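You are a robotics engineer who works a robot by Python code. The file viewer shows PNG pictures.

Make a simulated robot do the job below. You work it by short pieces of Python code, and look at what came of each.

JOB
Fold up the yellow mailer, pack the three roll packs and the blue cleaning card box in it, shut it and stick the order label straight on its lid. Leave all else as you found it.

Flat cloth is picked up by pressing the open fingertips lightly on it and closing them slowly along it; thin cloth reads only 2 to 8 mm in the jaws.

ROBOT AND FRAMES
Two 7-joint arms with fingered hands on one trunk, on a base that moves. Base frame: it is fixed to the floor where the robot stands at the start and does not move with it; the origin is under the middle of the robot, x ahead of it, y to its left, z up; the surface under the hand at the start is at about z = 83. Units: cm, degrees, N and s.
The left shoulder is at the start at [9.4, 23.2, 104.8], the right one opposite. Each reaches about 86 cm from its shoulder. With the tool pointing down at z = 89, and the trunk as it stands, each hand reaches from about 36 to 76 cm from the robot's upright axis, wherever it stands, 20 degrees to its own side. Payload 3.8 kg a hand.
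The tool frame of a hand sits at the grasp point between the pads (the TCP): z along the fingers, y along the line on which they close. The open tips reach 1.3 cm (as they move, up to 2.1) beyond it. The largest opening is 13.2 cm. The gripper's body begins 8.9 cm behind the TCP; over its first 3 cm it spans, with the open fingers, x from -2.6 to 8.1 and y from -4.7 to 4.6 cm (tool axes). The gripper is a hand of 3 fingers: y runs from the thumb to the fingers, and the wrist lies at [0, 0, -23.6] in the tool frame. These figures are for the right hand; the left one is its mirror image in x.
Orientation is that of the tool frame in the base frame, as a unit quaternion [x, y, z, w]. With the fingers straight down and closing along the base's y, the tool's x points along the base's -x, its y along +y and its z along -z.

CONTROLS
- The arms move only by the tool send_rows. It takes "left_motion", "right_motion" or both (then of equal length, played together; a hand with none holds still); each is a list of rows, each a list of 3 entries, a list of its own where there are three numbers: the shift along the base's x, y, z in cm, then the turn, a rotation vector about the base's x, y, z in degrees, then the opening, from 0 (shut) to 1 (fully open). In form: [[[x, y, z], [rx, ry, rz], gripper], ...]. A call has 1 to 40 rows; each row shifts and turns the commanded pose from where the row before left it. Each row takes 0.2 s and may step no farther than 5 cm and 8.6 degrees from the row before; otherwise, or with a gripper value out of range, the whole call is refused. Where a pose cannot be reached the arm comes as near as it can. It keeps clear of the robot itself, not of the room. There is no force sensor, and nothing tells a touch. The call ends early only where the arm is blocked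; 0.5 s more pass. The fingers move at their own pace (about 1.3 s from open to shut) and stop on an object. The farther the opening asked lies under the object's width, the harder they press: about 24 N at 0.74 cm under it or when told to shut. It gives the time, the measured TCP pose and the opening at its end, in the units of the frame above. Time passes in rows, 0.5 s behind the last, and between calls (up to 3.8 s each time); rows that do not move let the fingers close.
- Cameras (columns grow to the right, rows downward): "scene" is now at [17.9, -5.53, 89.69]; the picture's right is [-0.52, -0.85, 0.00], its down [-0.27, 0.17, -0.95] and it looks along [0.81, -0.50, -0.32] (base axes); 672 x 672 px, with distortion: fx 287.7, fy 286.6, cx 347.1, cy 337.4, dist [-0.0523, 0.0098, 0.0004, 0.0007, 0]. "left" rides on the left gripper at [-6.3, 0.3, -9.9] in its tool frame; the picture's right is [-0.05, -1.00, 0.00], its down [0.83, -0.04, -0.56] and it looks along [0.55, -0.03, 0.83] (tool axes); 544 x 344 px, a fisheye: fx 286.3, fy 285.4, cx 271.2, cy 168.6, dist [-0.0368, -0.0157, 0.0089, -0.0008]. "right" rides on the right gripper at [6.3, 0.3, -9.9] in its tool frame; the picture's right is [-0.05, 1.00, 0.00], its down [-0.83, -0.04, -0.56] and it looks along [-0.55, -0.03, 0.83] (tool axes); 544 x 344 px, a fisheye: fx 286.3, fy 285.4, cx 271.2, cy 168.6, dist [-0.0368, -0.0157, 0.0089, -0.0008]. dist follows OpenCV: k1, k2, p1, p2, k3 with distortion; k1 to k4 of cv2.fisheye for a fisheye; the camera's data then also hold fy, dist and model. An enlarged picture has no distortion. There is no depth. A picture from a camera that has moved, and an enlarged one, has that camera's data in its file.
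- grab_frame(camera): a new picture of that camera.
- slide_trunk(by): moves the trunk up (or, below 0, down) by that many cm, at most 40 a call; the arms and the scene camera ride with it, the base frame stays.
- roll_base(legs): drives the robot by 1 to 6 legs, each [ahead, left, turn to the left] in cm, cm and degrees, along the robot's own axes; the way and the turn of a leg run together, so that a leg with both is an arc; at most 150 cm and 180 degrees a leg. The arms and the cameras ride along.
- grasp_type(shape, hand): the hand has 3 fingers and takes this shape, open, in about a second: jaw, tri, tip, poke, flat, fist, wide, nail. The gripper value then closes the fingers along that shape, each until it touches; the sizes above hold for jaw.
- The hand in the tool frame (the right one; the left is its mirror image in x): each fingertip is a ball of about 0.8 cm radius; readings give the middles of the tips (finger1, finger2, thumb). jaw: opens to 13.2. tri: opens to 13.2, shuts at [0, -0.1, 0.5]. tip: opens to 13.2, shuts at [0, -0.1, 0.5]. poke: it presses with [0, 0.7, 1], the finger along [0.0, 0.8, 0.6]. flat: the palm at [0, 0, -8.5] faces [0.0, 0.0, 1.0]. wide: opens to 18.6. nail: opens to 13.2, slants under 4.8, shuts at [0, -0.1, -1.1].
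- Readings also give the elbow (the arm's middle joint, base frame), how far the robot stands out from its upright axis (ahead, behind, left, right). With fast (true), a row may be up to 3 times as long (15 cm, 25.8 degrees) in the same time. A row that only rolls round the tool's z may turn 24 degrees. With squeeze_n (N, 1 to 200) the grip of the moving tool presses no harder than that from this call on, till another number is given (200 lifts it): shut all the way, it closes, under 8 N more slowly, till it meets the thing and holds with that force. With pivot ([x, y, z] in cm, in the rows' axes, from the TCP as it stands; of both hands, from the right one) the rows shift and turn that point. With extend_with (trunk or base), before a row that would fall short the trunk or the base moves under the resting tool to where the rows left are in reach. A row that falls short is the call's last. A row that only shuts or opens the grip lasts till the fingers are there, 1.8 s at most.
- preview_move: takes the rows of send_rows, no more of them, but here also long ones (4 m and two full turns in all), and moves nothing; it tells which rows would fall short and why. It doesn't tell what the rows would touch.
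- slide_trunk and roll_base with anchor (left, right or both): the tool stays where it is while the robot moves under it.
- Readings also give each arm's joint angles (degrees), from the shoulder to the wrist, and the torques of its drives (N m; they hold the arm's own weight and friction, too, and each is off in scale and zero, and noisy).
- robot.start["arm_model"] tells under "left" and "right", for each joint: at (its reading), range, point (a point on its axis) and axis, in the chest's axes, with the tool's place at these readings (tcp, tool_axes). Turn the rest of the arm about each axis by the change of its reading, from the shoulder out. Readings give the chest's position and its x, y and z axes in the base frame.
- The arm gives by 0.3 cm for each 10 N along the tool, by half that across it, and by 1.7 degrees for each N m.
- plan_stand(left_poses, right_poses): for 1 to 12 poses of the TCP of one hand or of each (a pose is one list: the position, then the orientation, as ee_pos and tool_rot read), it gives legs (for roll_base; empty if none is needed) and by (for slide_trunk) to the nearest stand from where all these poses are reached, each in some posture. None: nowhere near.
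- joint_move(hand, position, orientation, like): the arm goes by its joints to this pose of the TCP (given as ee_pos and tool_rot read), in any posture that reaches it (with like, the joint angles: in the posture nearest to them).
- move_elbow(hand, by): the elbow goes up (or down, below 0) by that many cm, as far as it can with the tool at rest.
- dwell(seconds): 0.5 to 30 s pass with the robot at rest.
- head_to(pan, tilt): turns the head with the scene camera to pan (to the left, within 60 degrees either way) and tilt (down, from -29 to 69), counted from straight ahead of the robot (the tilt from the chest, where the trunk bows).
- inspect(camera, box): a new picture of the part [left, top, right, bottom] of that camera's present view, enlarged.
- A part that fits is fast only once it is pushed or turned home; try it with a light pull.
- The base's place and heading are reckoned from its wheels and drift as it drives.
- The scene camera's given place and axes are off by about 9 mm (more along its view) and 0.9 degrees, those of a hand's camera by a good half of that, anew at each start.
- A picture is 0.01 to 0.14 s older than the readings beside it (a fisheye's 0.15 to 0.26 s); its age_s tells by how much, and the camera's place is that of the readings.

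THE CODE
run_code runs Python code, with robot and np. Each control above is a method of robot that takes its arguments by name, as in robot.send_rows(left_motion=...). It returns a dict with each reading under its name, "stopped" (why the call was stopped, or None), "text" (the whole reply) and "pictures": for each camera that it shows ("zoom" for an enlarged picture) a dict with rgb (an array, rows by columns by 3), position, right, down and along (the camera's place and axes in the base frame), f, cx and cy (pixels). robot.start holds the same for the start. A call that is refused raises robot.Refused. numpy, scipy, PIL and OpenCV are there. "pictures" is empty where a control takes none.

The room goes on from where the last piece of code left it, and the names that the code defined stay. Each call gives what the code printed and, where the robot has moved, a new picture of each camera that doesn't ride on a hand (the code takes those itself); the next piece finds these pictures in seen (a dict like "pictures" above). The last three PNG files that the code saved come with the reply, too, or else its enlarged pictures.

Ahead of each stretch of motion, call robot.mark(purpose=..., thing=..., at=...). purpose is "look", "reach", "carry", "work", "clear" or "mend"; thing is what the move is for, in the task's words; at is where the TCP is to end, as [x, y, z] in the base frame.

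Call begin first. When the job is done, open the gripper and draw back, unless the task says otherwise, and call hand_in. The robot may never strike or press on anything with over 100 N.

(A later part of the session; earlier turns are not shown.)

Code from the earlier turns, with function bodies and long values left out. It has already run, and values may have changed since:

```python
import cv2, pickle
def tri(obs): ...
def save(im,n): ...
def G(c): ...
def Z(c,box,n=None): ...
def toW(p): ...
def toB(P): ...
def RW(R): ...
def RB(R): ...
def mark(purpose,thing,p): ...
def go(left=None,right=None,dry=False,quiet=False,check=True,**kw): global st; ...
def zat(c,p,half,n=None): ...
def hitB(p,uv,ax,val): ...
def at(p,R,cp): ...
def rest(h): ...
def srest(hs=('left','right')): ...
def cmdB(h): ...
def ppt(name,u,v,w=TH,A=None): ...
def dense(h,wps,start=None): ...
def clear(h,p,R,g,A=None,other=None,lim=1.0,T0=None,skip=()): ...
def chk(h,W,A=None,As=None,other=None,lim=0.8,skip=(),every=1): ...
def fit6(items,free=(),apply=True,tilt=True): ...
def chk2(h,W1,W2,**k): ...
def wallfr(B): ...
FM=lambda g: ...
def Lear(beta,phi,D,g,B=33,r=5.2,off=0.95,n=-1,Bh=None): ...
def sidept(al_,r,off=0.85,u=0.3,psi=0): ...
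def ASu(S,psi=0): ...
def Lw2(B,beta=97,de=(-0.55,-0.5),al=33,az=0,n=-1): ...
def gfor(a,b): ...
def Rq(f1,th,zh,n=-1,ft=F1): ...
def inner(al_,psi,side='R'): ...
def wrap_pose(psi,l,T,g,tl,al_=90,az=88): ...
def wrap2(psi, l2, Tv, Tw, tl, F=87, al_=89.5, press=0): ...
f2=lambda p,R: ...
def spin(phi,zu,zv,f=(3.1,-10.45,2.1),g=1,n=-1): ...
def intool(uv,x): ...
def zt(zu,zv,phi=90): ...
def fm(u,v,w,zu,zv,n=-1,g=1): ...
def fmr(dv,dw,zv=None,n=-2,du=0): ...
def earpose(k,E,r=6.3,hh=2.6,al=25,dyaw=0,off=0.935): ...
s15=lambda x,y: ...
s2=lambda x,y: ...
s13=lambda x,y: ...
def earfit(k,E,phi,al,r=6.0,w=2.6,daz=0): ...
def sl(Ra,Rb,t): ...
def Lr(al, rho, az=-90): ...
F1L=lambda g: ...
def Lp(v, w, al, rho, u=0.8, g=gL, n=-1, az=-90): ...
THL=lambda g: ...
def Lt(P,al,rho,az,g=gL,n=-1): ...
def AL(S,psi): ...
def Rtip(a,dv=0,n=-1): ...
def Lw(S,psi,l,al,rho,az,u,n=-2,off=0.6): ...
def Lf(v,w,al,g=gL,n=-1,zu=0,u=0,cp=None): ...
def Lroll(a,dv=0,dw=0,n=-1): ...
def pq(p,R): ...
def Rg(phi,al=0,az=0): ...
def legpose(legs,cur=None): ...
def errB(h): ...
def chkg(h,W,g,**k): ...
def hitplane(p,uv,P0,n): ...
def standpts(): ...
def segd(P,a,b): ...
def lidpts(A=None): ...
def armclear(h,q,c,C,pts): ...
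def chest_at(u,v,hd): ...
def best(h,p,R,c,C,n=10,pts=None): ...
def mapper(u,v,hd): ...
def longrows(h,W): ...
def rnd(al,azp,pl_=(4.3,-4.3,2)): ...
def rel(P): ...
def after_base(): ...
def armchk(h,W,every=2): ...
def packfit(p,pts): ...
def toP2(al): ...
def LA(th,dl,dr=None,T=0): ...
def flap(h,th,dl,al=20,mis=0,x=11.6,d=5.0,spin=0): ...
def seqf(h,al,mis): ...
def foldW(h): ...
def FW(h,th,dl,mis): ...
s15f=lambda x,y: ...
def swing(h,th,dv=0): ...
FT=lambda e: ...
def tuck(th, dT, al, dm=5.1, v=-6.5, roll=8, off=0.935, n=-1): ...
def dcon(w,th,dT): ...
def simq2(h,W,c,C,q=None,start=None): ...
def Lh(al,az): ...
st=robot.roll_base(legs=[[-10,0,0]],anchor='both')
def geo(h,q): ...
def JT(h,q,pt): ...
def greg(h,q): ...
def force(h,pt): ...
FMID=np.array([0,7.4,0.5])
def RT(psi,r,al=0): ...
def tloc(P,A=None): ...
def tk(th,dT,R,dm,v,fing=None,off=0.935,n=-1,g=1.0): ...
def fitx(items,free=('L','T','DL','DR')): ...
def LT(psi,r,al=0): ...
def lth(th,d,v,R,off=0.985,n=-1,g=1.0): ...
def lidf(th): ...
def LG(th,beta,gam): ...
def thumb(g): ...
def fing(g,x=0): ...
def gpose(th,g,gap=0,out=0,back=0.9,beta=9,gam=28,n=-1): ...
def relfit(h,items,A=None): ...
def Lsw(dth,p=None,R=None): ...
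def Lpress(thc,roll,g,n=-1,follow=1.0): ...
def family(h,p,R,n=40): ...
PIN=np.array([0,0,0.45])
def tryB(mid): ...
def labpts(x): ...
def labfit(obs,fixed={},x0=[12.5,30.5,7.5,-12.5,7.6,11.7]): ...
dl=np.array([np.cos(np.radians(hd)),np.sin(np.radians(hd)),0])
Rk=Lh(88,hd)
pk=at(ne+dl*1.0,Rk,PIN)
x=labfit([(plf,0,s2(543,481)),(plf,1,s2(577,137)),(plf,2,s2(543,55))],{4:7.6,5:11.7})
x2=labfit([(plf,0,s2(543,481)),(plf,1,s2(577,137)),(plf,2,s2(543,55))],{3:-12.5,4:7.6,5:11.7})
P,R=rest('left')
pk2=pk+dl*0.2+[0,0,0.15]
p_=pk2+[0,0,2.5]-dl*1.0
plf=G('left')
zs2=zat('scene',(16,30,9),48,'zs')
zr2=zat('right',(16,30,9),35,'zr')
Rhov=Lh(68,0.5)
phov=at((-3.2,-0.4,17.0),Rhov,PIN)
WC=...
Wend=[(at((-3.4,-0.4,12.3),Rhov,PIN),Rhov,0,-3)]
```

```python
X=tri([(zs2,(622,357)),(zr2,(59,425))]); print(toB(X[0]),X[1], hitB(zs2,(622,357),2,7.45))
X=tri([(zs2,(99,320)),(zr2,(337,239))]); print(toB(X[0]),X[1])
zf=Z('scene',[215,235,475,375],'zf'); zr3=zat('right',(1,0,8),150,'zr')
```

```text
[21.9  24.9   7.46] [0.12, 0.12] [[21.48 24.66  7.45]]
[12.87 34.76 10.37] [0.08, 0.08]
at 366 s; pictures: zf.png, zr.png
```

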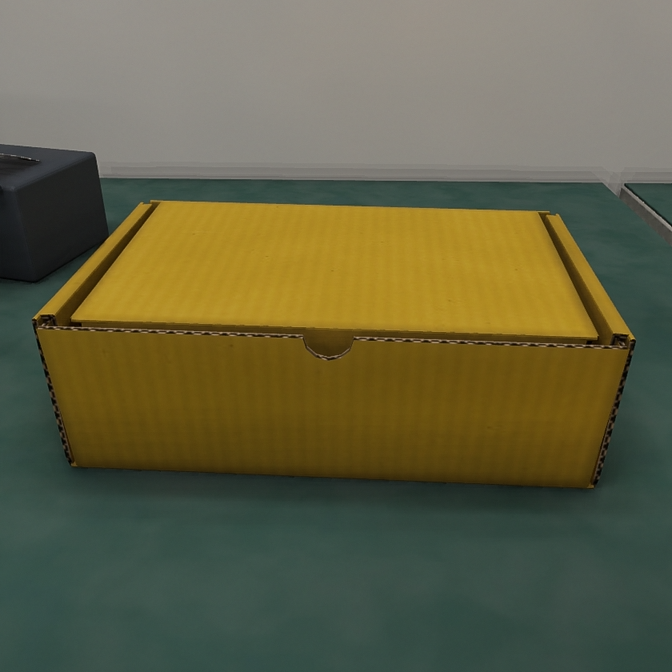

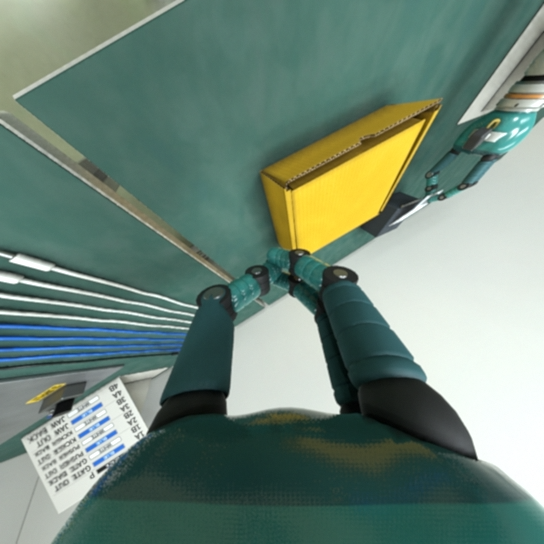

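```python
items=[(zf,(39,326),'F',-16.5,12.8,0.135),(zf,(629,348),'F',-16.5,-12.8,0.135),(zf,(77,466),'F',-8.42,12.8,0),(zf,(588,486),'F',-8.42,-12.8,0),(zf,(328,358),'F',-15.45,0,0.135),
(zf,(71,318),'L',33.05,12.05,0.05),(zf,(599,336),'L',33.05,-12.05,0.05),(zf,(152,200),'B',16.5,12.8,0.135),(zf,(553,211),'B',16.5,-12.8,0.135),
(zr3,(442,98),'F',-16.5,12.8,0.135),(zr3,(289,185),'F',-16.5,-12.8,0.135),(zr3,(423,119),'L',33.05,12.05,0.1),(zr3,(262,174),'F',-8.42,-12.8,0)]
fit6(items,free=('L','B','F'),apply=True,tilt=False); print(ppt('L',33.05,0,0),ppt('L',16.5,0,0))
Rhov=Lh(60,0.5); phov=at((-1.5,-0.4,19.5),Rhov,PIN)
WC=[(np.array([10.5,29.5,16.5]),Lh(82,-12.5),0,-3),(np.array([4,23,21.5]),Lh(68,-11),0,-3),(np.array([-1.5,10,21.5]),Lh(60,-2),0,-5),(phov,Rhov,0,-5)]
mark('carry','order label',phov)
go(left=WC)
plf=G('left'); save(cv2.resize(plf['rgb'],None,fx=2,fy=2,interpolation=cv2.INTER_CUBIC),'l')
zs2=zat('scene',(0,0,13),130,'zs')
zr2=zat('right',(1,0,13),110,'zr')
```

```text
d pose [ 0.53  0.1  -0.47] lift,roll,pitch [ 0. -0. -0.] {'L': 95.6, 'B': 86.3, 'F': 83.6} 
 res [0.03 0.07 0.21 0.15 0.13 0.07 0.04 0.12 0.27 0.08 0.5  0.1  0.34]
[-7.61  0.    7.77] [8.93 0.   8.33]
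left tcp [-1.65 -0.49 19.61] err [ 0.23 -0.08 -0.11] rot err [-0.05 -0.19  0.04] w 0.0 
  tips [[-0.79, -1.69, 20.02], [-0.76, 0.76, 19.97], [-1.56, -0.54, 18.98]] 
  q [75.8, 30.1, -63.0, 108.4, -164.1, 91.8, -99.8] elbow [-26.71  28.43  27.23] 
  tau [16.11, 3.04, 7.02, 3.35, -0.96, -0.27, -0.05]
right tcp [ -8.39 -20.12  17.71] err [-0.02  0.05 -0.29] rot err [ 0.14  0.04 -0.04] w 0.0 
  tips [[-9.38, -19.62, 17.09], [-7.16, -20.41, 17.88], [-8.33, -20.34, 17.36]] 
  q [94.6, 81.1, -86.9, 120.8, 81.4, -47.8, -4.2] elbow [-34.91 -51.9   44.13] 
  tau [10.33, 3.81, 6.25, -1.29, -0.18, 0.47, -0.15]
at 370 s; pictures: scene, l.png, zs.png, zr.png
```

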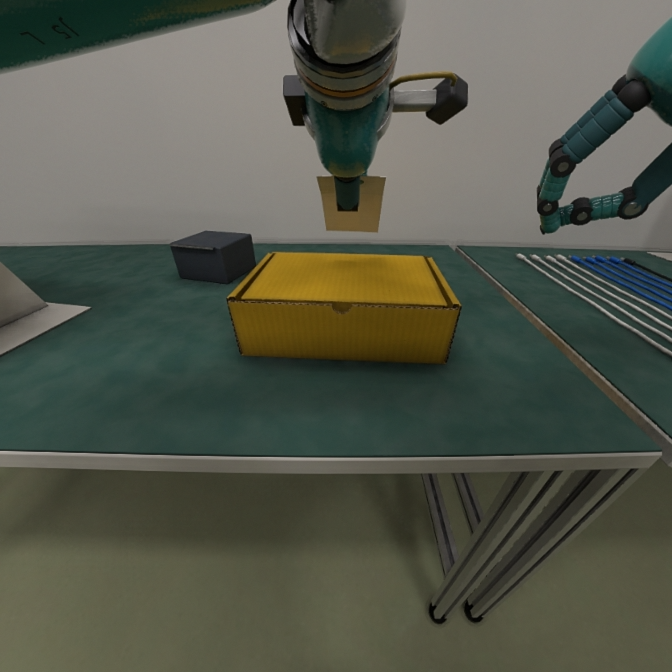

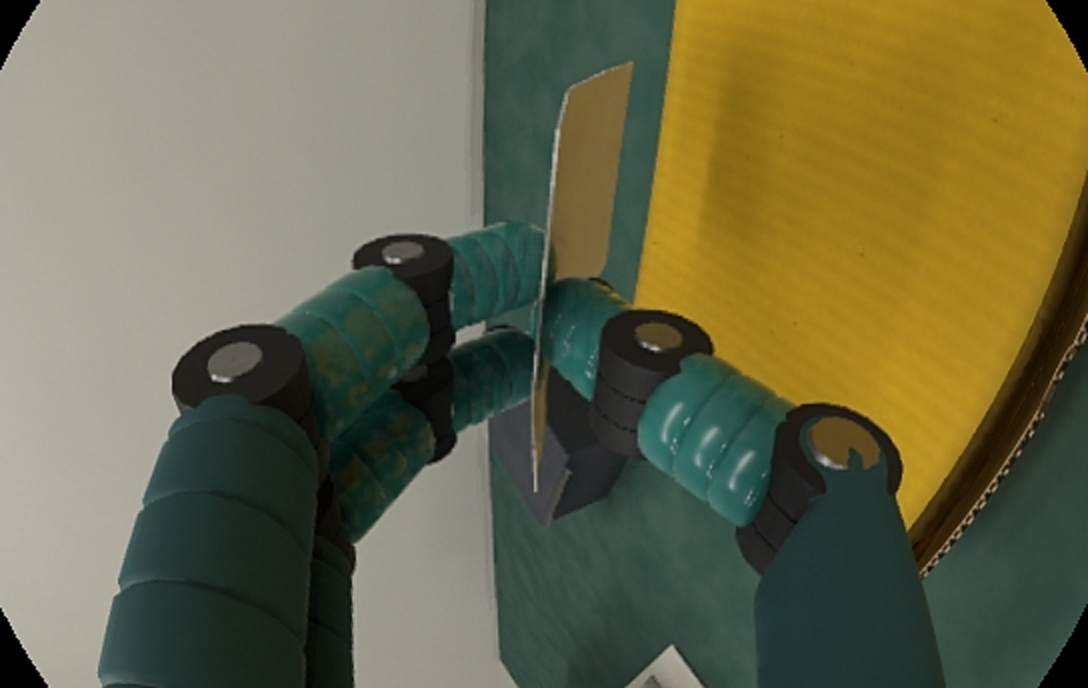

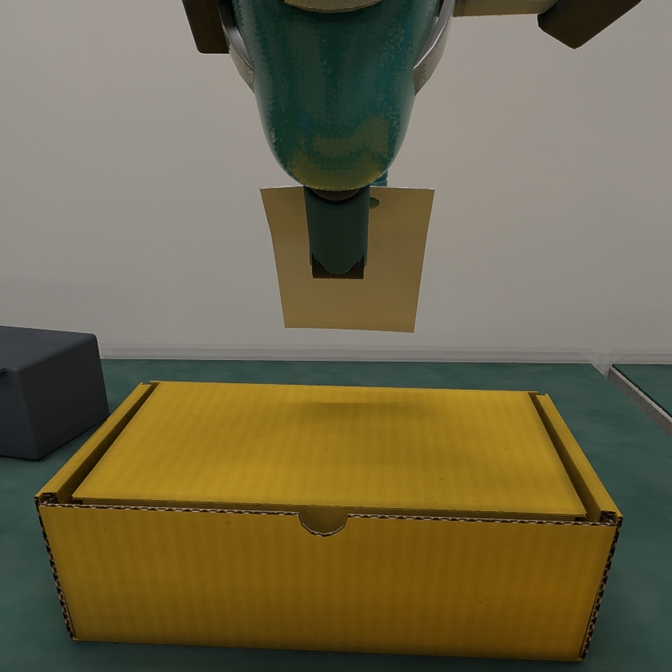

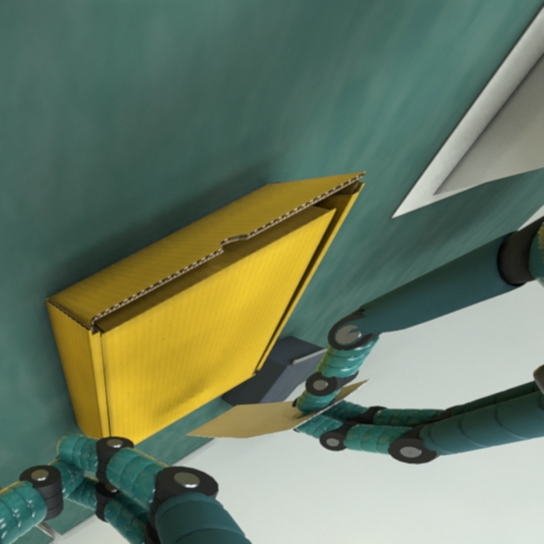

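```python
zs3=Z('scene',[305,160,400,255],'zs3')
zr3=zat('right',(2,0,16.5),48,'zr3')
zr4=zat('right',(0,0,8),78,'zr4')
```

```text
at 370 s; pictures: zs3.png, zr3.png, zr4.png
```

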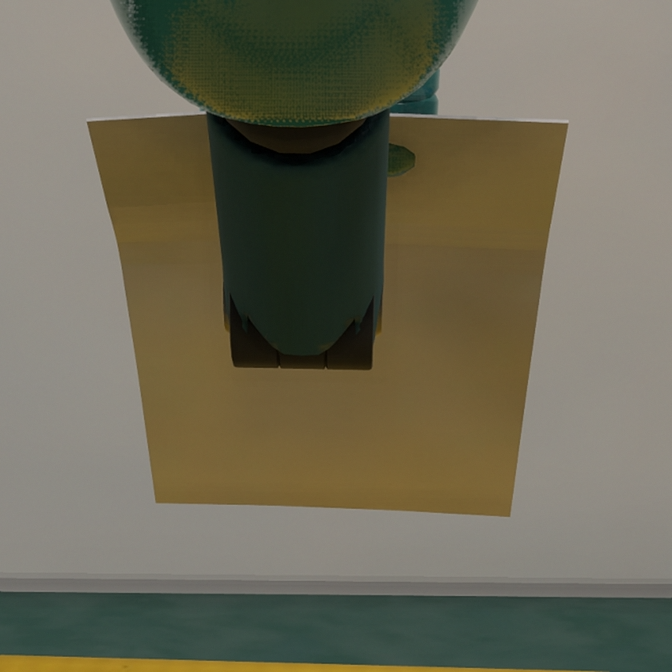

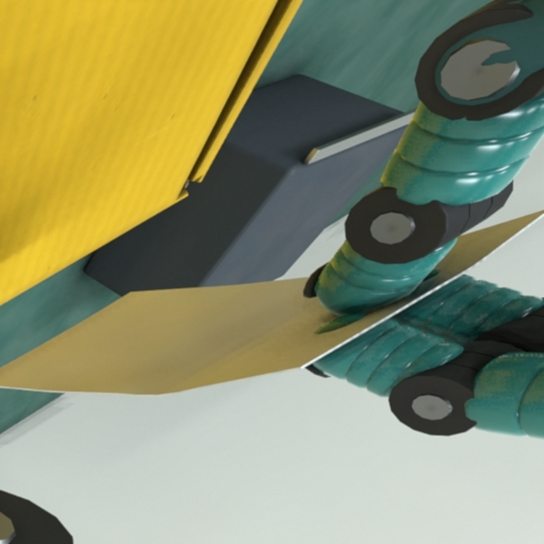

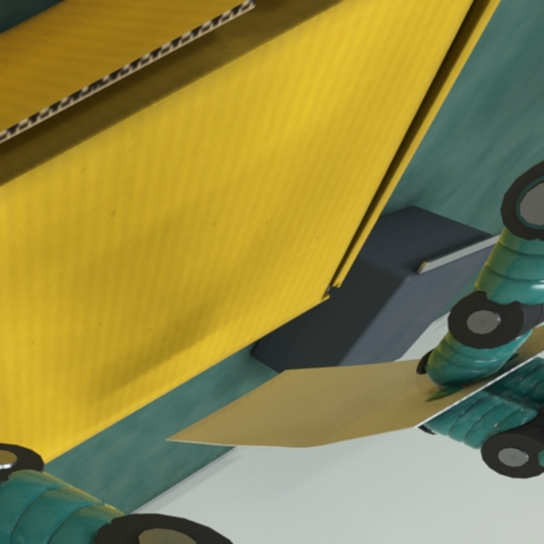

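```python
def T3(*obs):
    X=tri(list(obs)); return toB(X[0]),X[1]
NL=T3((zs3,(87,120)),(zr2,(368,380)),(plf,s2(535,491)))
NR=T3((zs3,(568,121)),(zr4,(415,428)),(plf,s2(567,90)))
FR=T3((zs3,(510,516)),(zr4,(166,440)),(plf,s2(633,62)))
FL=T3((zs3,(156,502)),(zr4,(286,370)))
for n,X in(('NL',NL),('NR',NR),('FR',FR),('FL',FL)): print(n,X)
NL=T3((zs3,(87,120)),(zr2,(368,380)))[0]; NR=T3((zs3,(568,121)),(zr4,(415,428)))[0]; FR=T3((zs3,(510,516)),(zr4,(166,440)))[0]; FL=FL[0]
print(NL,NR,FR,FL)
lidFL=T3((zs2,(73,497)),(zr2,(336,210))); lidFR=T3((zs2,(586,516)),(zr2,(102,334))); lidBL=T3((zs2,(150,381)),(zr4,(324,300)))
fwL=T3((zs2,(42,504)),(zr2,(365,173))); fwR=T3((zs2,(616,525)),(zr2,(91,326)))
for X in(lidFL,lidFR,lidBL,fwL,fwR): print(X)
ang=lambda d:np.degrees(np.arctan2(-d[0],d[1]))
print('near edge',ang(NL-NR),'far edge',ang(FL-FR),'lid front',ang(lidFL[0]-lidFR[0]),'wall',ang(fwL[0]-fwR[0]))
ax=(FL+FR-NL-NR)/2; print('axis',ax,np.degrees(np.arctan2(ax[1],ax[0])),'lateral per length',np.degrees(ax[1]/11.6),'mid near',(NL+NR)/2,'mid far',(FL+FR)/2)
P,R=rest('left'); print(toB(P),cmdB('left')[0],[ (R.T@(toW(X)-P)).round(2) for X in(NL,NR,FR,FL)])
```

```text
NL (array([-2.38,  3.34, 20.28]), [0.01, 0.27, 0.26])
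NR (array([-2.48, -4.51, 20.38]), [0.29, 0.22, 0.36])
FR (array([ 5.71, -4.25, 12.52]), [0.01, 0.17, 0.17])
FL (array([ 5.94,  3.37, 12.6 ]), [0.03, 0.03])
[-2.04  3.4  20.29] [-2.14 -4.23 20.45] [ 5.93 -4.23 12.52] [ 5.94  3.37 12.6 ]
(array([-7.59, 12.13,  7.79]), [0.09, 0.09])
(array([ -7.87, -11.88,   7.81]), [0.07, 0.07])
(array([ 9.35, 12.92,  8.09]), [0.02, 0.02])
(array([-9.38, 12.79,  8.2 ]), [0.02, 0.02])
(array([ -8.98, -12.87,   8.  ]), [0.1, 0.1])
near edge -0.7591003753652801 far edge -0.0654144160935989 lid front -0.6742325747393743 wall 0.8805078129598011
axis [ 8.02 -0.01 -7.81] -0.09061217929511459 lateral per length -0.06267622823249969 mid near [-2.09 -0.42 20.37] mid far [ 5.94 -0.43 12.56]
[-2.02 -0.21 19.52] [-1.89 -0.4  19.72] [array([ 3.61,  0.68, -0.38]), array([-4.02,  0.73, -0.6 ]), array([-4.08, -2.11, 10.35]), array([ 3.53, -2.  , 10.37])]
at 370 s; pictures: none, as the robot has not moved
```

```python
def lidw(u): return np.interp(u,[-7.61,8.93],[7.78,8.3])
def LPn(u,w,al=60): R=Lh(al,0.5); return (at((u,-0.4,w),R,PIN),R,0,-1)
WD=[(*LPn(-1.05,16.6)[:3],-2),LPn(-0.95,15.7),LPn(-1.0,15.0),LPn(-1.85,14.2),LPn(-2.55,13.3),LPn(-3.0,12.4,59),LPn(-3.25,11.6,57.5),LPn(-3.35,10.9,56)]
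print(st['right_fingertips'])
RW_=RT(-90,0,17); print(RW_)
FC=np.array([0,0.75,0.6])
def Rw(u,v,h,n=-1): return (at((u,v,lidw(u)+0.9+h),RW_,FC),RW_,0,n)
WRa=[(np.array([2,-12,16.]),sl(cmdB('right')[1],RW_,0.7),0,-10),Rw(5.2,-2.35,3.0,-5)]
oth=(WD[-1][0],WD[-1][1],0)
chk('left',WD,lim=1.5); chk('right',WRa+[Rw(5.2,-2.35,0)],other=oth,lim=1.5)
WS=[Rw(5.2,-2.35,-0.4,-3),Rw(-4.2,-2.35,-0.4,-5),Rw(-4.2,1.45,-0.4,-2),Rw(5.6,1.45,-0.4,-5)]
go(left=WD,right=WRa+WS,dry=True); armchk('right',WRa+WS,3); armchk('left',WD,3)
```

```text
[[1.24, 0.0, 0.26], [-1.24, 0.03, 0.29], [-0.01, -0.34, 0.25]]
[[-0.   -0.96  0.29]
 [-1.    0.    0.  ]
 [-0.   -0.29 -0.96]]
left 7 [-3.6 -0.4 11.8] {'F': ('thm', 1.35)}
left 8 [-3.7 -0.4 11.2] {'F': ('thm', 0.85), 'L': ('thm', 1.37), 'T': ('thm', 1.45)}
right 12 [ 4.2 -6.2 14.1] {'other': ('f2m', 3.48)}
right 13 [ 5.  -4.3 13.5] {'other': ('f2m', 3.0)}
right 14 [ 5.7 -2.4 12.9] {'other': ('f2m', 2.99)}
right 15 [ 5.7 -2.4  9.9] {'L': ('f2tip', 0.16), 'other': ('f2m', 2.21)}
30 rows; every row is in reach
0 [ 96.  78. -87. 117.  84. -49. -14.] [-34. -51.  44.] stand [68.7 58.2] lid [28. 10.] 0.0
3 [ 98.  69. -88. 105.  91. -54. -42.] [-30. -47.  44.] stand [64.7 55.6] lid [26.4  8.4] 0.0
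6 [ 99.  59. -88.  93.  94. -60. -68.] [-27. -42.  43.] stand [60.2 53.6] lid [25.4  7.1] 0.0
9 [101.  48. -89.  80.  95. -66. -93.] [-24. -37.  43.] stand [55.6 52.4] lid [24.8  5.9] 0.0
12 [ 102.   34.  -90.   65.   93.  -68. -111.] [-22. -29.  41.] stand [47.8 46.6] lid [23.3  3.2] 0.0
15 [ 101.   22.  -91.   51.   92.  -69. -126.] [-22. -23.  39.] stand [42.4 42.2] lid [20.9  2.2] 0.0
18 [ 100.   24.  -93.   58.   90.  -67. -120.] [-22. -24.  39.] stand [42.1 42.2] lid [18.5  0.7] 0.0
21 [ 102.   31.  -95.   78.   86.  -66. -106.] [-22. -28.  41.] stand [42.5 42.2] lid [18.2 -0.3] 0.0
24 [ 103.   26.  -95.   77.   86.  -67. -102.] [-22. -25.  40.] stand [39.1 38.6] lid [18.1 -0.4] 0.0
27 [ 101.   20.  -93.   57.   89.  -68. -117.] [-22. -22.  38.] stand [38.4 38.4] lid [18.4 -0.4] 0.0
0 [  78.   32.  -68.  108. -163.   90.  -95.] [-27.  29.  28.] stand [22.1 40.9] lid [19.7  4.2] 0.0
3 [  80.   32.  -76.  106. -163.   86.  -88.] [-27.  29.  30.] stand [22.3 40.9] lid [17.   1.1] 0.0
6 [  82.   32.  -82.  108. -163.   86.  -82.] [-26.  29.  30.] stand [22.4 41.1] lid [16.2 -0.3] 0.0
at 370 s; pictures: scene
```

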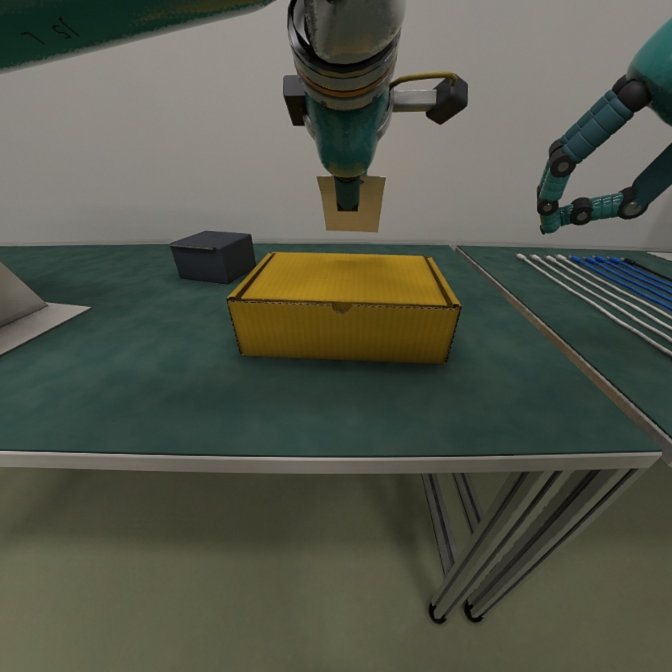

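```python
FC=np.array([0,0,0.27])
WD=[(*LPn(-1.05,16.6)[:3],-2),LPn(-0.95,15.7),LPn(-0.97,15.2),LPn(-1.3,14.7),LPn(-1.9,14.1),LPn(-2.55,13.3),LPn(-3.0,12.4,59),LPn(-3.25,11.6,57.5),LPn(-3.35,10.9,56)]
WRa=[(np.array([2,-12.5,16.]),sl(cmdB('right')[1],RW_,0.7),0,-10)]
mark('carry','order label',WD[-1][0])
go(left=WD,right=WRa)
plf=G('left'); save(cv2.resize(plf['rgb'],None,fx=2,fy=2,interpolation=cv2.INTER_CUBIC),'l')
zs2=zat('scene',(0,0,9),90,'zs')
zr2=zat('right',(1,0,9),110,'zr')
```

```text
left tcp [-3.61 -0.37 11.26] err [0.11 0.03 0.11] rot err [-0.08 -0.21  0.07] w 0.0 
  tips [[-2.72, -1.57, 11.61], [-2.69, 0.88, 11.55], [-3.57, -0.42, 10.63]] 
  q [82.8, 32.4, -83.7, 107.7, -159.8, 84.4, -80.8] elbow [-26.47  28.62  30.82] 
  tau [16.79, 3.47, 6.57, 2.56, -0.98, 0.12, -0.07]
right tcp [  2.02 -12.51  15.95] err [ 0.02 -0.01 -0.05] rot err [0.01 0.06 0.16] w 0.0 
  tips [[1.48, -13.52, 15.4], [2.67, -11.41, 15.97], [2.37, -12.65, 15.77]] 
  q [100.1, 48.8, -87.8, 79.9, 94.5, -66.2, -93.1] elbow [-24.03 -37.4   42.63] 
  tau [16.08, 5.11, 6.02, -1.18, -0.27, 0.37, -0.11]
at 373 s; pictures: scene, l.png, zs.png, zr.png
```

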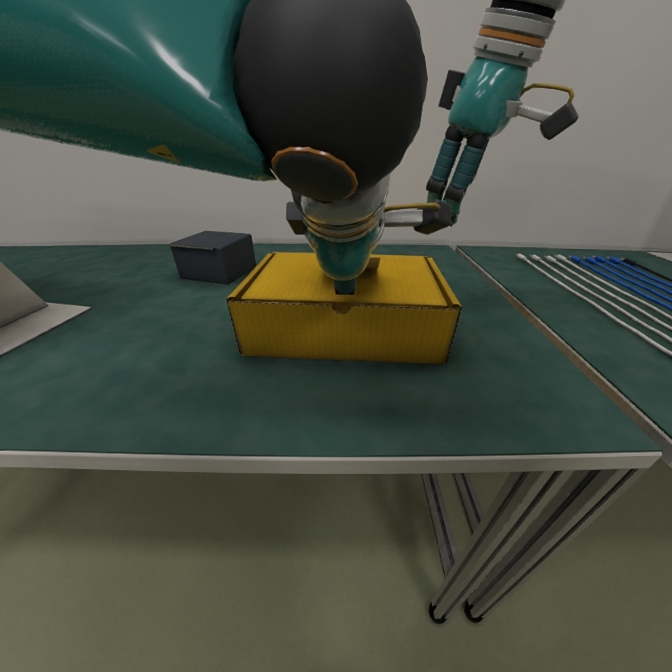

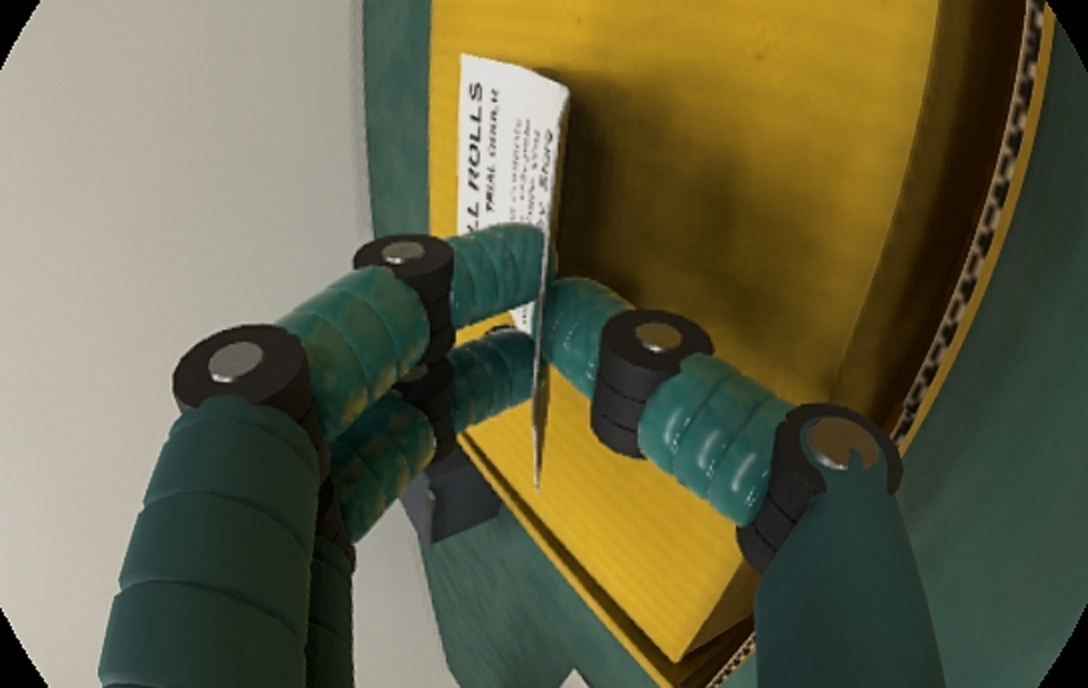

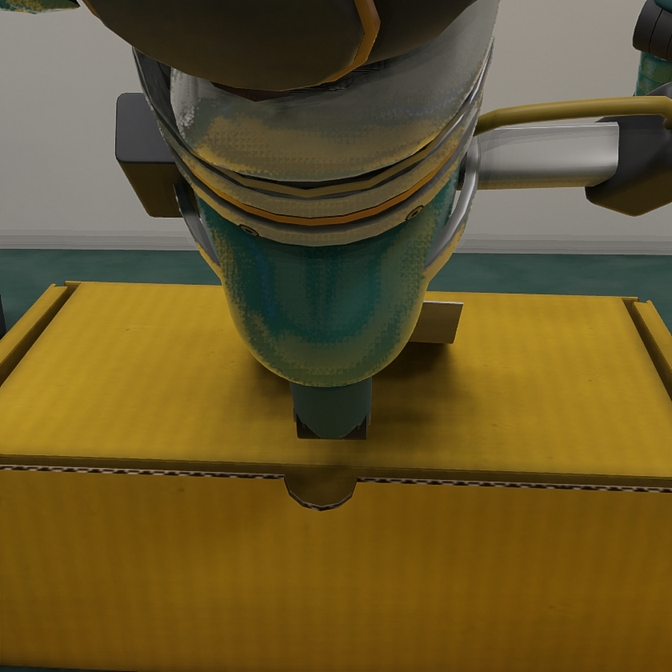

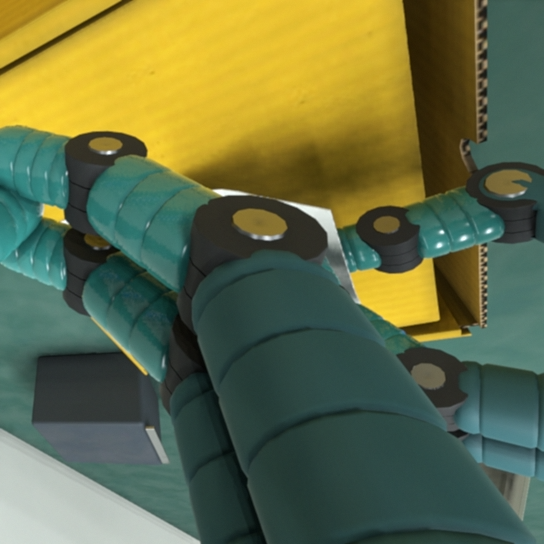

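```python
zl=Z('left',[195,10,325,140],'zl')
for nm,uv,w in(('label FR',(461,54),8.23),('label far edge',(457,226),8.23),('hinge',(431,5),8.3),('hinge',(429,232),8.3),('lid FL',(679,661),7.78),('lid front',(938,5),7.78),('label side',(499,61),8.14)):
    print(nm,hitB(plf,s2(*uv),2,w))
srest()
```

```text
label FR [[ 6.44 -4.03  8.23]]
label far edge [[6.54 2.37 8.23]]
hinge [[ 8.92 -5.75  8.3 ]]
hinge [[9.04 3.57 8.3 ]]
lid FL [[-7.92 12.12  7.78]]
lid front [[-7.95 -7.3   7.78]]
label side [[ 4.06 -4.03  8.14]]
left rest [-3.9  -0.14 11.18] err [-0.18  0.27  0.03] rot [-0.27 -0.21  0.08] tips [[-3.01, -1.34, 11.53], [-2.99, 1.11, 11.47], [-3.86, -0.19, 10.55]]
right rest [  2.07 -12.33  16.04] err [0.07 0.17 0.04] rot [0.04 0.05 0.03] tips [[1.54, -13.33, 15.49], [2.72, -11.23, 16.07], [2.42, -12.47, 15.86]]
at 373 s; pictures: zl.png
```

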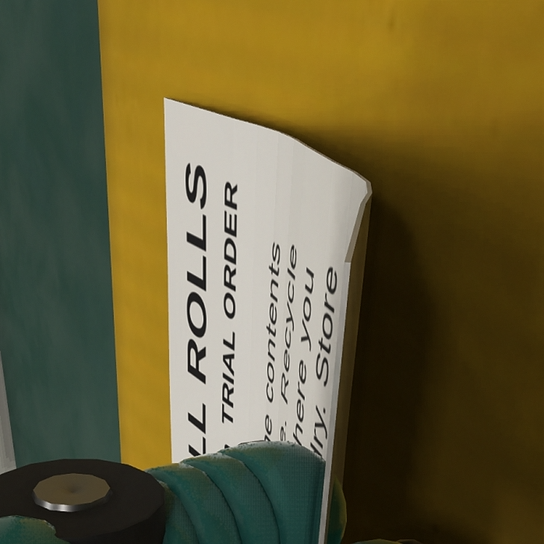

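```python
W=[Rw(5.2,-2.25,2.5,-5),Rw(5.2,-2.25,0.5,-2),Rw(5.2,-2.25,-0.35,-2)]
mark('work','order label (press on)',W[-1][0])
go(right=W)
force('right',FC); srest(['right'])
plf=G('left'); save(cv2.resize(plf['rgb'],None,fx=2,fy=2,interpolation=cv2.INTER_CUBIC),'l')
zl=Z('left',[195,10,325,140],'zl')
zr2=zat('right',(3,-2,8.5),110,'zr')
```

```text
left tcp [-3.59 -0.51 11.02] err [ 0.14 -0.1  -0.13] rot err [-0.08 -0.21  0.07] w 0.0 
  tips [[-2.69, -1.71, 11.37], [-2.67, 0.74, 11.31], [-3.54, -0.56, 10.39]] 
  q [82.6, 32.2, -83.8, 107.2, -159.8, 84.1, -80.8] elbow [-26.2   28.43  30.41] 
  tau [15.78, 2.32, 6.29, 2.78, -0.99, 0.14, 0.0]
right tcp [ 5.07 -2.25  9.28] err [-0.05 -0.    0.29] rot err [ 0.31  0.16 -0.04] w 0.0 
  tips [[5.14, -3.49, 9.02], [5.12, -1.01, 9.0], [5.47, -2.24, 9.14]] 
  q [98.8, 22.0, -90.9, 52.2, 89.2, -67.4, -124.1] elbow [-22.16 -23.7   37.35] 
  tau [13.45, 4.53, 2.97, -0.73, 0.07, 0.0, -0.08]
right exerts [ 1.27  0.38 -8.03] d [-4.72 -0.85 -1.73  0.55  0.27 -0.06 -0.05] res [ 0.17 -0.44 -0.08 -0.07 -0.04 -0.03  0.05]
right rest [ 5.2  -2.14  9.18] err [0.08 0.11 0.19] rot [0.37 0.02 0.01] tips [[5.28, -3.38, 8.93], [5.26, -0.9, 8.91], [5.6, -2.13, 9.04]]
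at 375 s; pictures: scene, l.png, zl.png, zr.png
```

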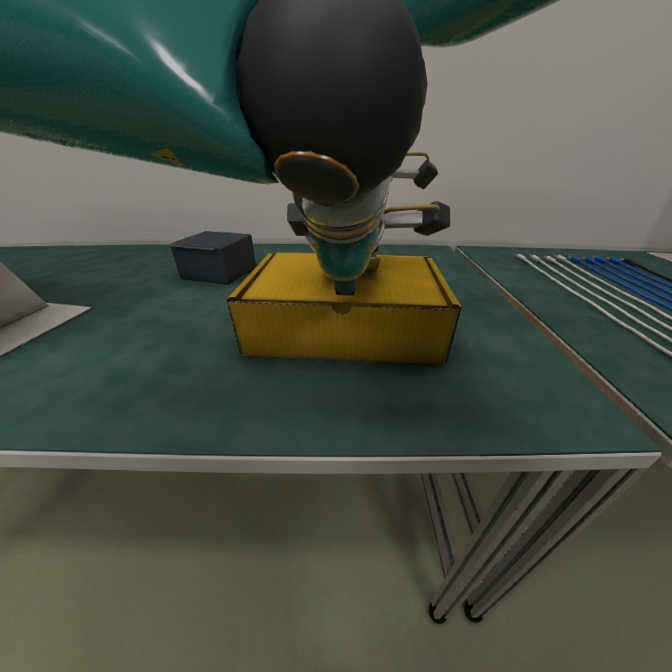

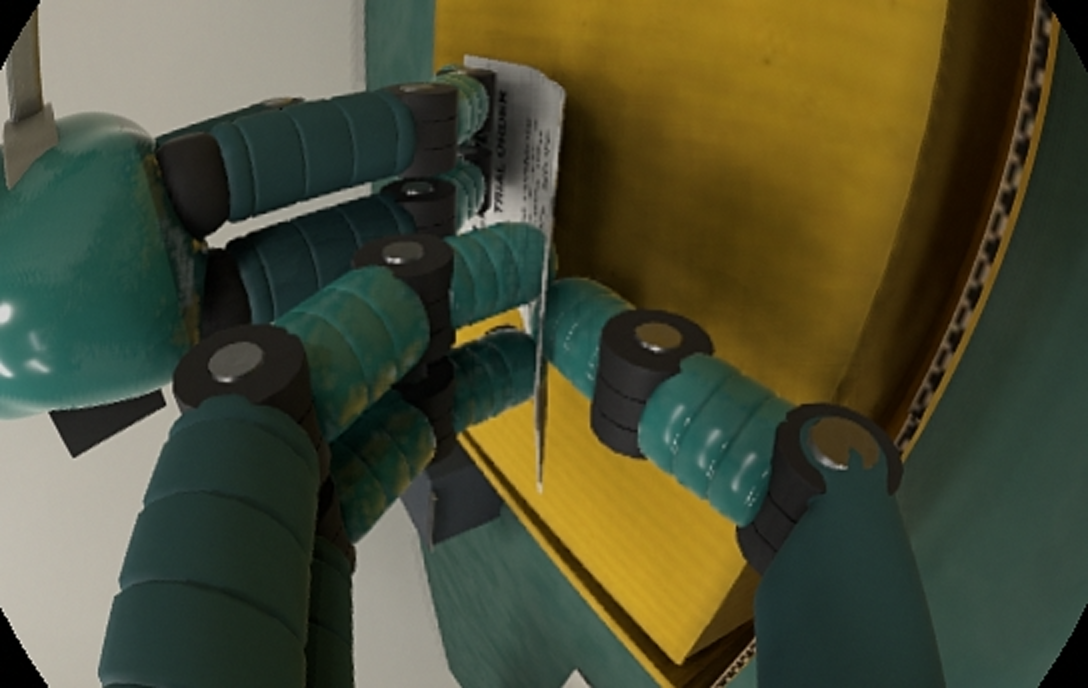

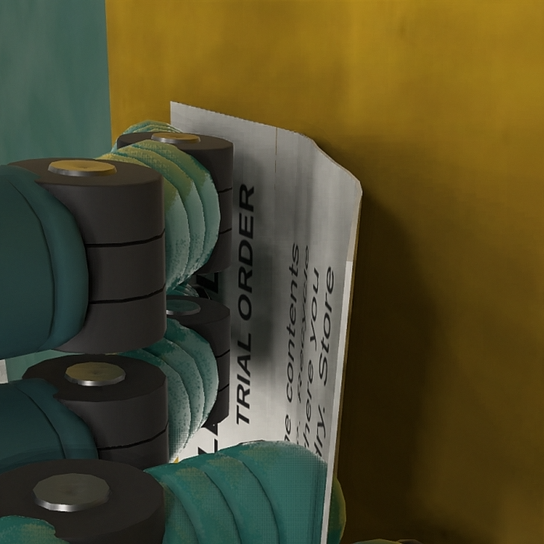

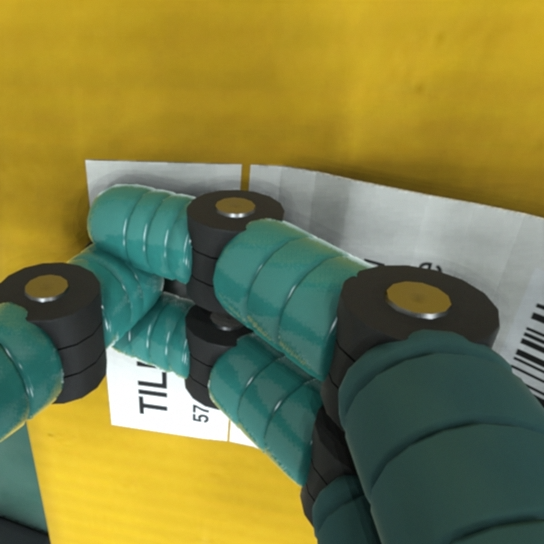

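```python
pl,Rl=cmdB('left')
WLo=[(pl+Rl[:,1]*0.4,Rl,0.09,-1),(pl+Rl[:,1]*0.4+[-1.2,0,0.05],Rl,0.09,-1),(pl+Rl[:,1]*0.4+[-3.0,0,0.3],Rl,0.09,-2)]
WLp=[(np.array([-9,5,15.]),Lh(54,-3),0.2,-2),(np.array([-10,22,19.]),Lh(50,-15),0.6,-5)]
chk('left',WLo+WLp,other=(*cmdB('right'),0),lim=1.2)
go(left=WLo+WLp,dry=True); armchk('left',WLo+WLp,3)
mark('clear','order label',WLo[-1][0])
go(left=WLo)
plf=G('left'); save(cv2.resize(plf['rgb'],None,fx=2,fy=2,interpolation=cv2.INTER_CUBIC),'l')
zr2=zat('right',(0,-2,8.5),130,'zr')
```

```text
left 0 [-3.5 -0.4 11.5] {'F': ('thm', 0.94), 'other': ('f1tip', 0.75)}
left 1 [-4.7 -0.4 11.5] {'F': ('thm', 1.05), 'other': ('f1d', 1.9)}
left 2 [-5.6 -0.4 11.7] {'other': ('f1d', 2.75)}
11 rows; every row is in reach
0 [  83.   32.  -83.  107. -159.   84.  -81.] [-26.  29.  31.] stand [22.6 41.1] lid [15.8 -0.2] 0.0
3 [  83.   33.  -84.  113. -160.   89.  -79.] [-26.  29.  31.] stand [22.5 41.5] lid [18.  -0.7] 0.0
6 [  83.   55.  -81.  130. -153.   80.  -86.] [-31.  39.  35.] stand [24. 33.] lid [22.9  2.9] 0.0
9 [  82.   81.  -80.  134. -143.   55. -101.] [-41.  48.  40.] stand [28.1 23.2] lid [26.8  8.2] 0.0
left tcp [-6.41 -0.42 11.72] err [ 0.09 -0.02 -0.06] rot err [-0.13 -0.3   0.04] w 1.54 
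  tips [[-5.19, -1.55, 12.68], [-5.22, 0.79, 12.59], [-7.02, -0.45, 10.05]] 
  q [82.7, 32.8, -84.0, 113.2, -160.0, 89.1, -78.8] elbow [-26.22  28.81  30.42] 
  tau [15.6, 2.34, 6.22, 2.25, -0.96, 0.16, -0.06]
right tcp [ 5.12 -2.12  9.17] err [0.   0.13 0.18] rot err [ 0.31  0.16 -0.04] w 0.0 
  tips [[5.37, -3.31, 8.86], [5.29, -0.94, 8.93], [5.35, -2.13, 9.14]] 
  q [98.8, 22.1, -90.9, 52.3, 89.2, -67.4, -124.1] elbow [-22.16 -23.7   37.35] 
  tau [14.08, 4.83, 3.1, -0.6, 0.02, -0.05, -0.14]
at 376 s; pictures: scene, l.png, zr.png
```

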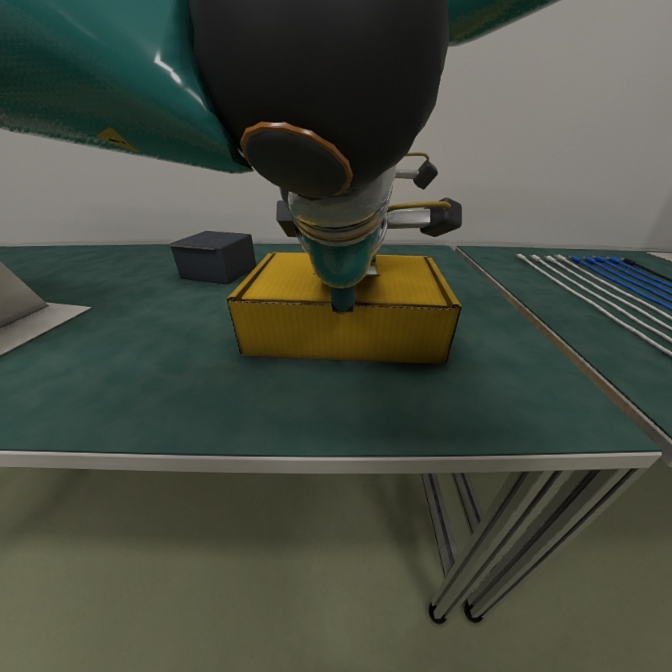

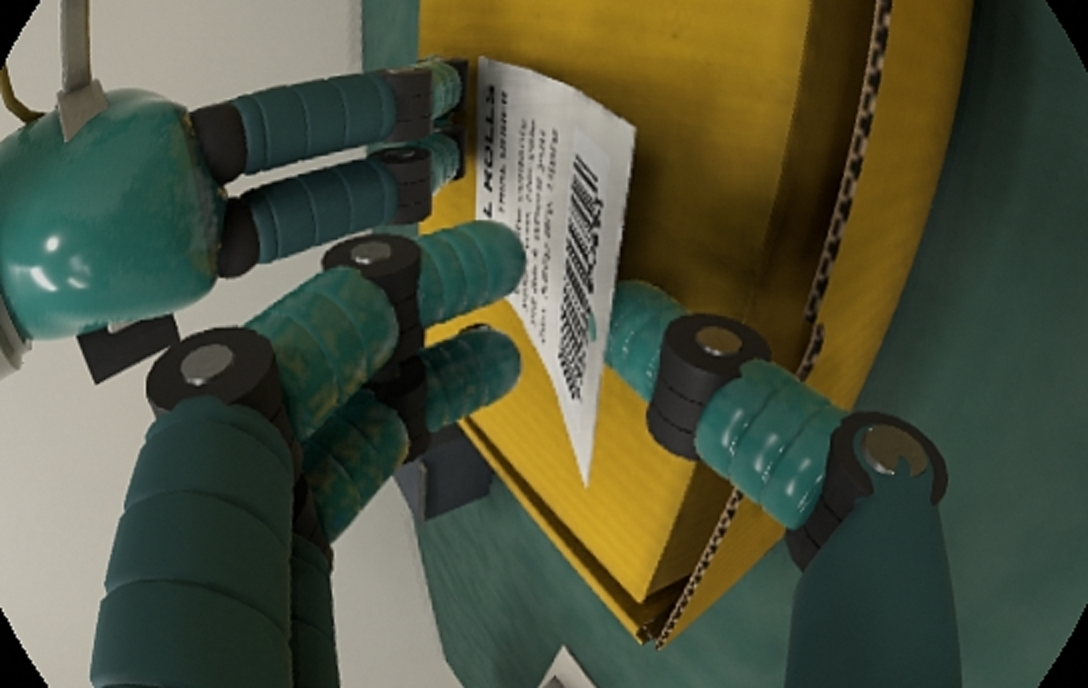

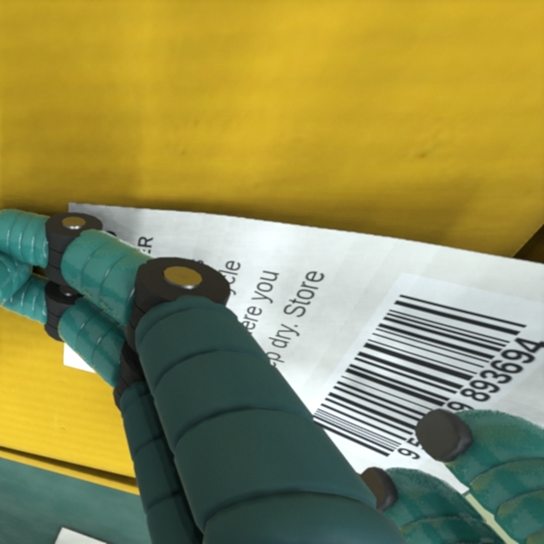

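```python
zl=Z('left',[200,10,380,260],'zl')
zl2=Z('left',[270,125,350,205],'zl2')
zr2=Z('right',[180,40,544,344],'zr')
print(hitB(plf,s2(480,57),2,8.15)); force('right',FC); print(st['left_fingertips'],st['right_fingertips'])
```

```text
[[ 3.14 -3.91  8.15]]
right exerts [ 0.87  0.13 -6.9 ] d [-4.09 -0.55 -1.61  0.68  0.22 -0.11 -0.11] res [ 0.09 -0.52 -0.01 -0.25 -0.01 -0.04  0.11]
[[-1.14, 1.47, 0.47], [1.2, 1.39, 0.52], [-0.02, -1.73, 0.42]] [[1.19, -0.15, 0.36], [-1.18, -0.09, 0.28], [0.01, -0.21, 0.1]]
at 376 s; pictures: zl.png, zl2.png, zr.png
```

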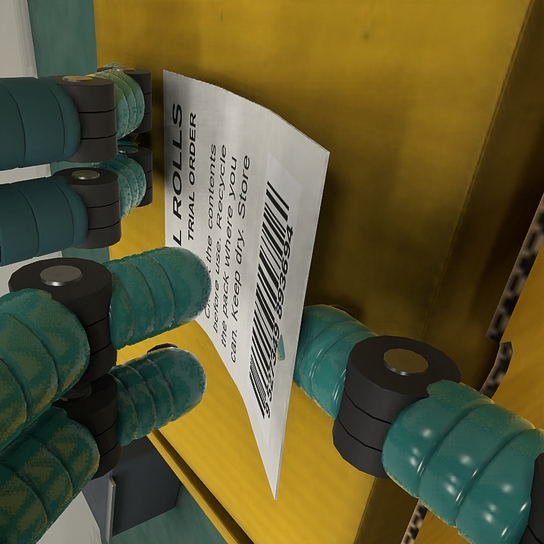

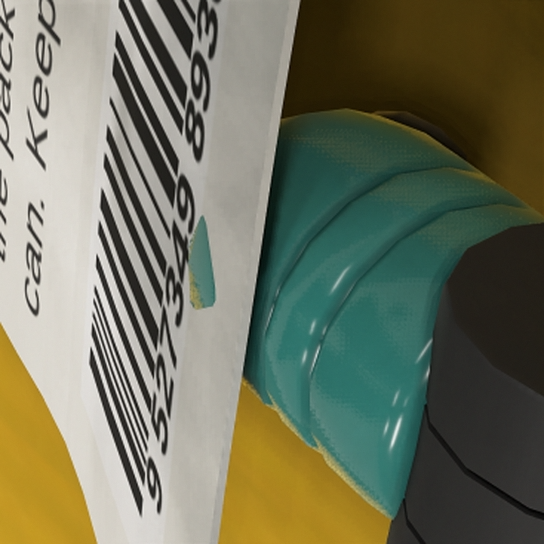

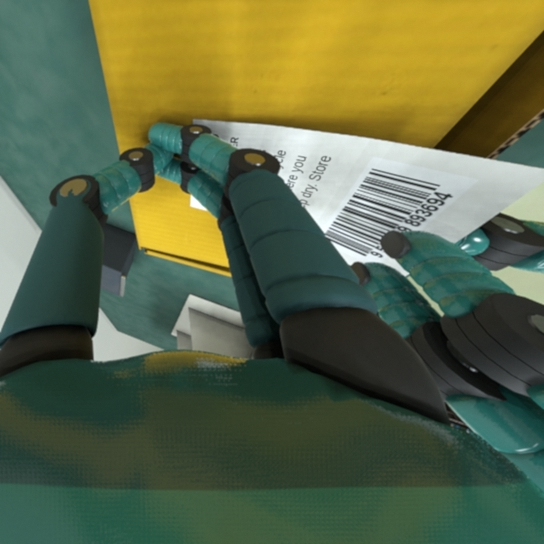

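```python
pl,Rl=cmdB('left'); pr_,Rr_=cmdB('right')
RP=RT(0,18,2)
def Rpad(u,v,h,n=-1,R=None): 
    R=RP if R is None else R; return (at((u,v,lidw(u)+0.82+h),R,FMID),R,1.0,n)
WR1=[(pr_+[0.6,0,2.0],Rr_,0,-1),(np.array([6.5,-7,14.5]),sl(Rr_,RP,0.25),0.1,-3),Rpad(5.5,-6.5,6.5,-8)]
WR2=[Rpad(4.7,-0.9,2.0,-3),Rpad(4.7,-0.9,0.4,-1),Rpad(4.7,-0.9,-0.9,-2)]
WL1=[(None,None,0.09,-2),(pl-Rl[:,1]*0.55,Rl,0.02,-1),(None,None,0,-1)]
WL2=[(*LPn(-4.6,15.6,58)[:3],-3),(*LPn(-1.2,16.3,60)[:3],-2),LPn(-0.8,15.2),LPn(-1.2,14.6),LPn(-1.8,14.0),LPn(-2.4,13.2,59),LPn(-2.85,12.3,57),LPn(-3.05,11.4,54),LPn(-3.1,10.6,51)]
DL_=dense('left',WL1+WL2); DR_=dense('right',WR1+[(None,None,1,-4)]+WR2)
for i in range(len(DR_)):
    l=DL_[min(i,len(DL_)-1)]; r=DR_[i]
    print(i,toB(r[0]).round(1),clear('right',toB(r[0]),RB(r[1]),r[2],None,(toB(l[0]),RB(l[1]),l[2]),1.5))
chk('left',WL1+WL2,lim=1.0)
go(left=WL1+WL2,right=WR1+[(None,None,1,-4)]+WR2,dry=True); armchk('right',WR1+WR2,3)
```

```text
0 [ 5.7 -2.2 11. ] {'L': ('f1tip', 1.27)}
1 [ 6.  -3.8 12.2] {}
2 [ 6.2 -5.4 13.3] {}
3 [ 6.5 -7.  14.5] {}
4 [ 6.4 -7.7 14.4] {}
5 [ 6.3 -8.5 14.3] {}
6 [ 6.2 -9.2 14.2] {}
7 [  6.1 -10.   14.1] {}
8 [  6.  -10.7  14.1] {}
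9 [  5.9 -11.5  14. ] {}
10 [  5.8 -12.2  13.9] {}
11 [  5.7 -12.9  13.8] {}
12 [  5.6 -13.7  13.7] {}
13 [  5.6 -13.7  13.7] {}
14 [  5.6 -13.7  13.7] {}
15 [  5.6 -13.7  13.7] {}
16 [  5.6 -13.7  13.7] {}
17 [  5.3 -11.8  12.2] {}
18 [  5.  -10.   10.7] {}
19 [ 4.8 -8.1  9.2] {'BR': ('thtip', 1.32), 'SR': ('thtip', 1.03), 'PR': ('thd', 1.27)}
20 [ 4.8 -8.1  7.6] {'L': ('f1tip', 0.39), 'BR': ('thtip', 1.32), 'SR': ('thtip', 1.06), 'PR': ('thm', 1.39)}
21 [ 4.8 -8.1  6.9] {'L': ('f1tip', -0.26), 'BR': ('thtip', 1.32), 'SR': ('thtip', 1.06), 'PR': ('thm', 1.44)}
22 [ 4.8 -8.1  6.3] {'L': ('f1tip', -0.8), 'BR': ('thtip', 1.32), 'SR': ('thtip', 1.07), 'PR': ('thm', 1.45)}
23 rows; every row is in reach
0 [ 100.   22.  -90.   51.   90.  -69. -126.] [-22. -23.  38.] stand [42.2 42.1] lid [20.1  2. ] 0.0
3 [ 101.   27.  -87.   45.   97.  -76. -115.] [-22. -25.  40.] stand [48.5 47.9] lid [24.1  4. ] 0.0
6 [  99.   29.  -84.   42.  103.  -78. -100.] [-22. -27.  39.] stand [52.4 49. ] lid [23.8  4.7] 0.0
9 [ 96.  33. -82.  42. 108. -79. -82.] [-22. -29.  38.] stand [56.9 50.7] lid [23.4  4.6] 0.0
12 [ 93.  39. -80.  46. 112. -76. -63.] [-23. -33.  38.] stand [61.4 53.1] lid [23.3  5.8] 0.0
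15 [ 91.  32. -82.  45. 110. -71. -59.] [-22. -30.  35.] stand [55.3 46.9] lid [17.9  0.1] 0.0
18 [ 89.  30. -82.  43. 110. -69. -61.] [-22. -29.  34.] stand [55.1 46.6] lid [15.   0.2] 0.0
at 376 s; pictures: scene
```

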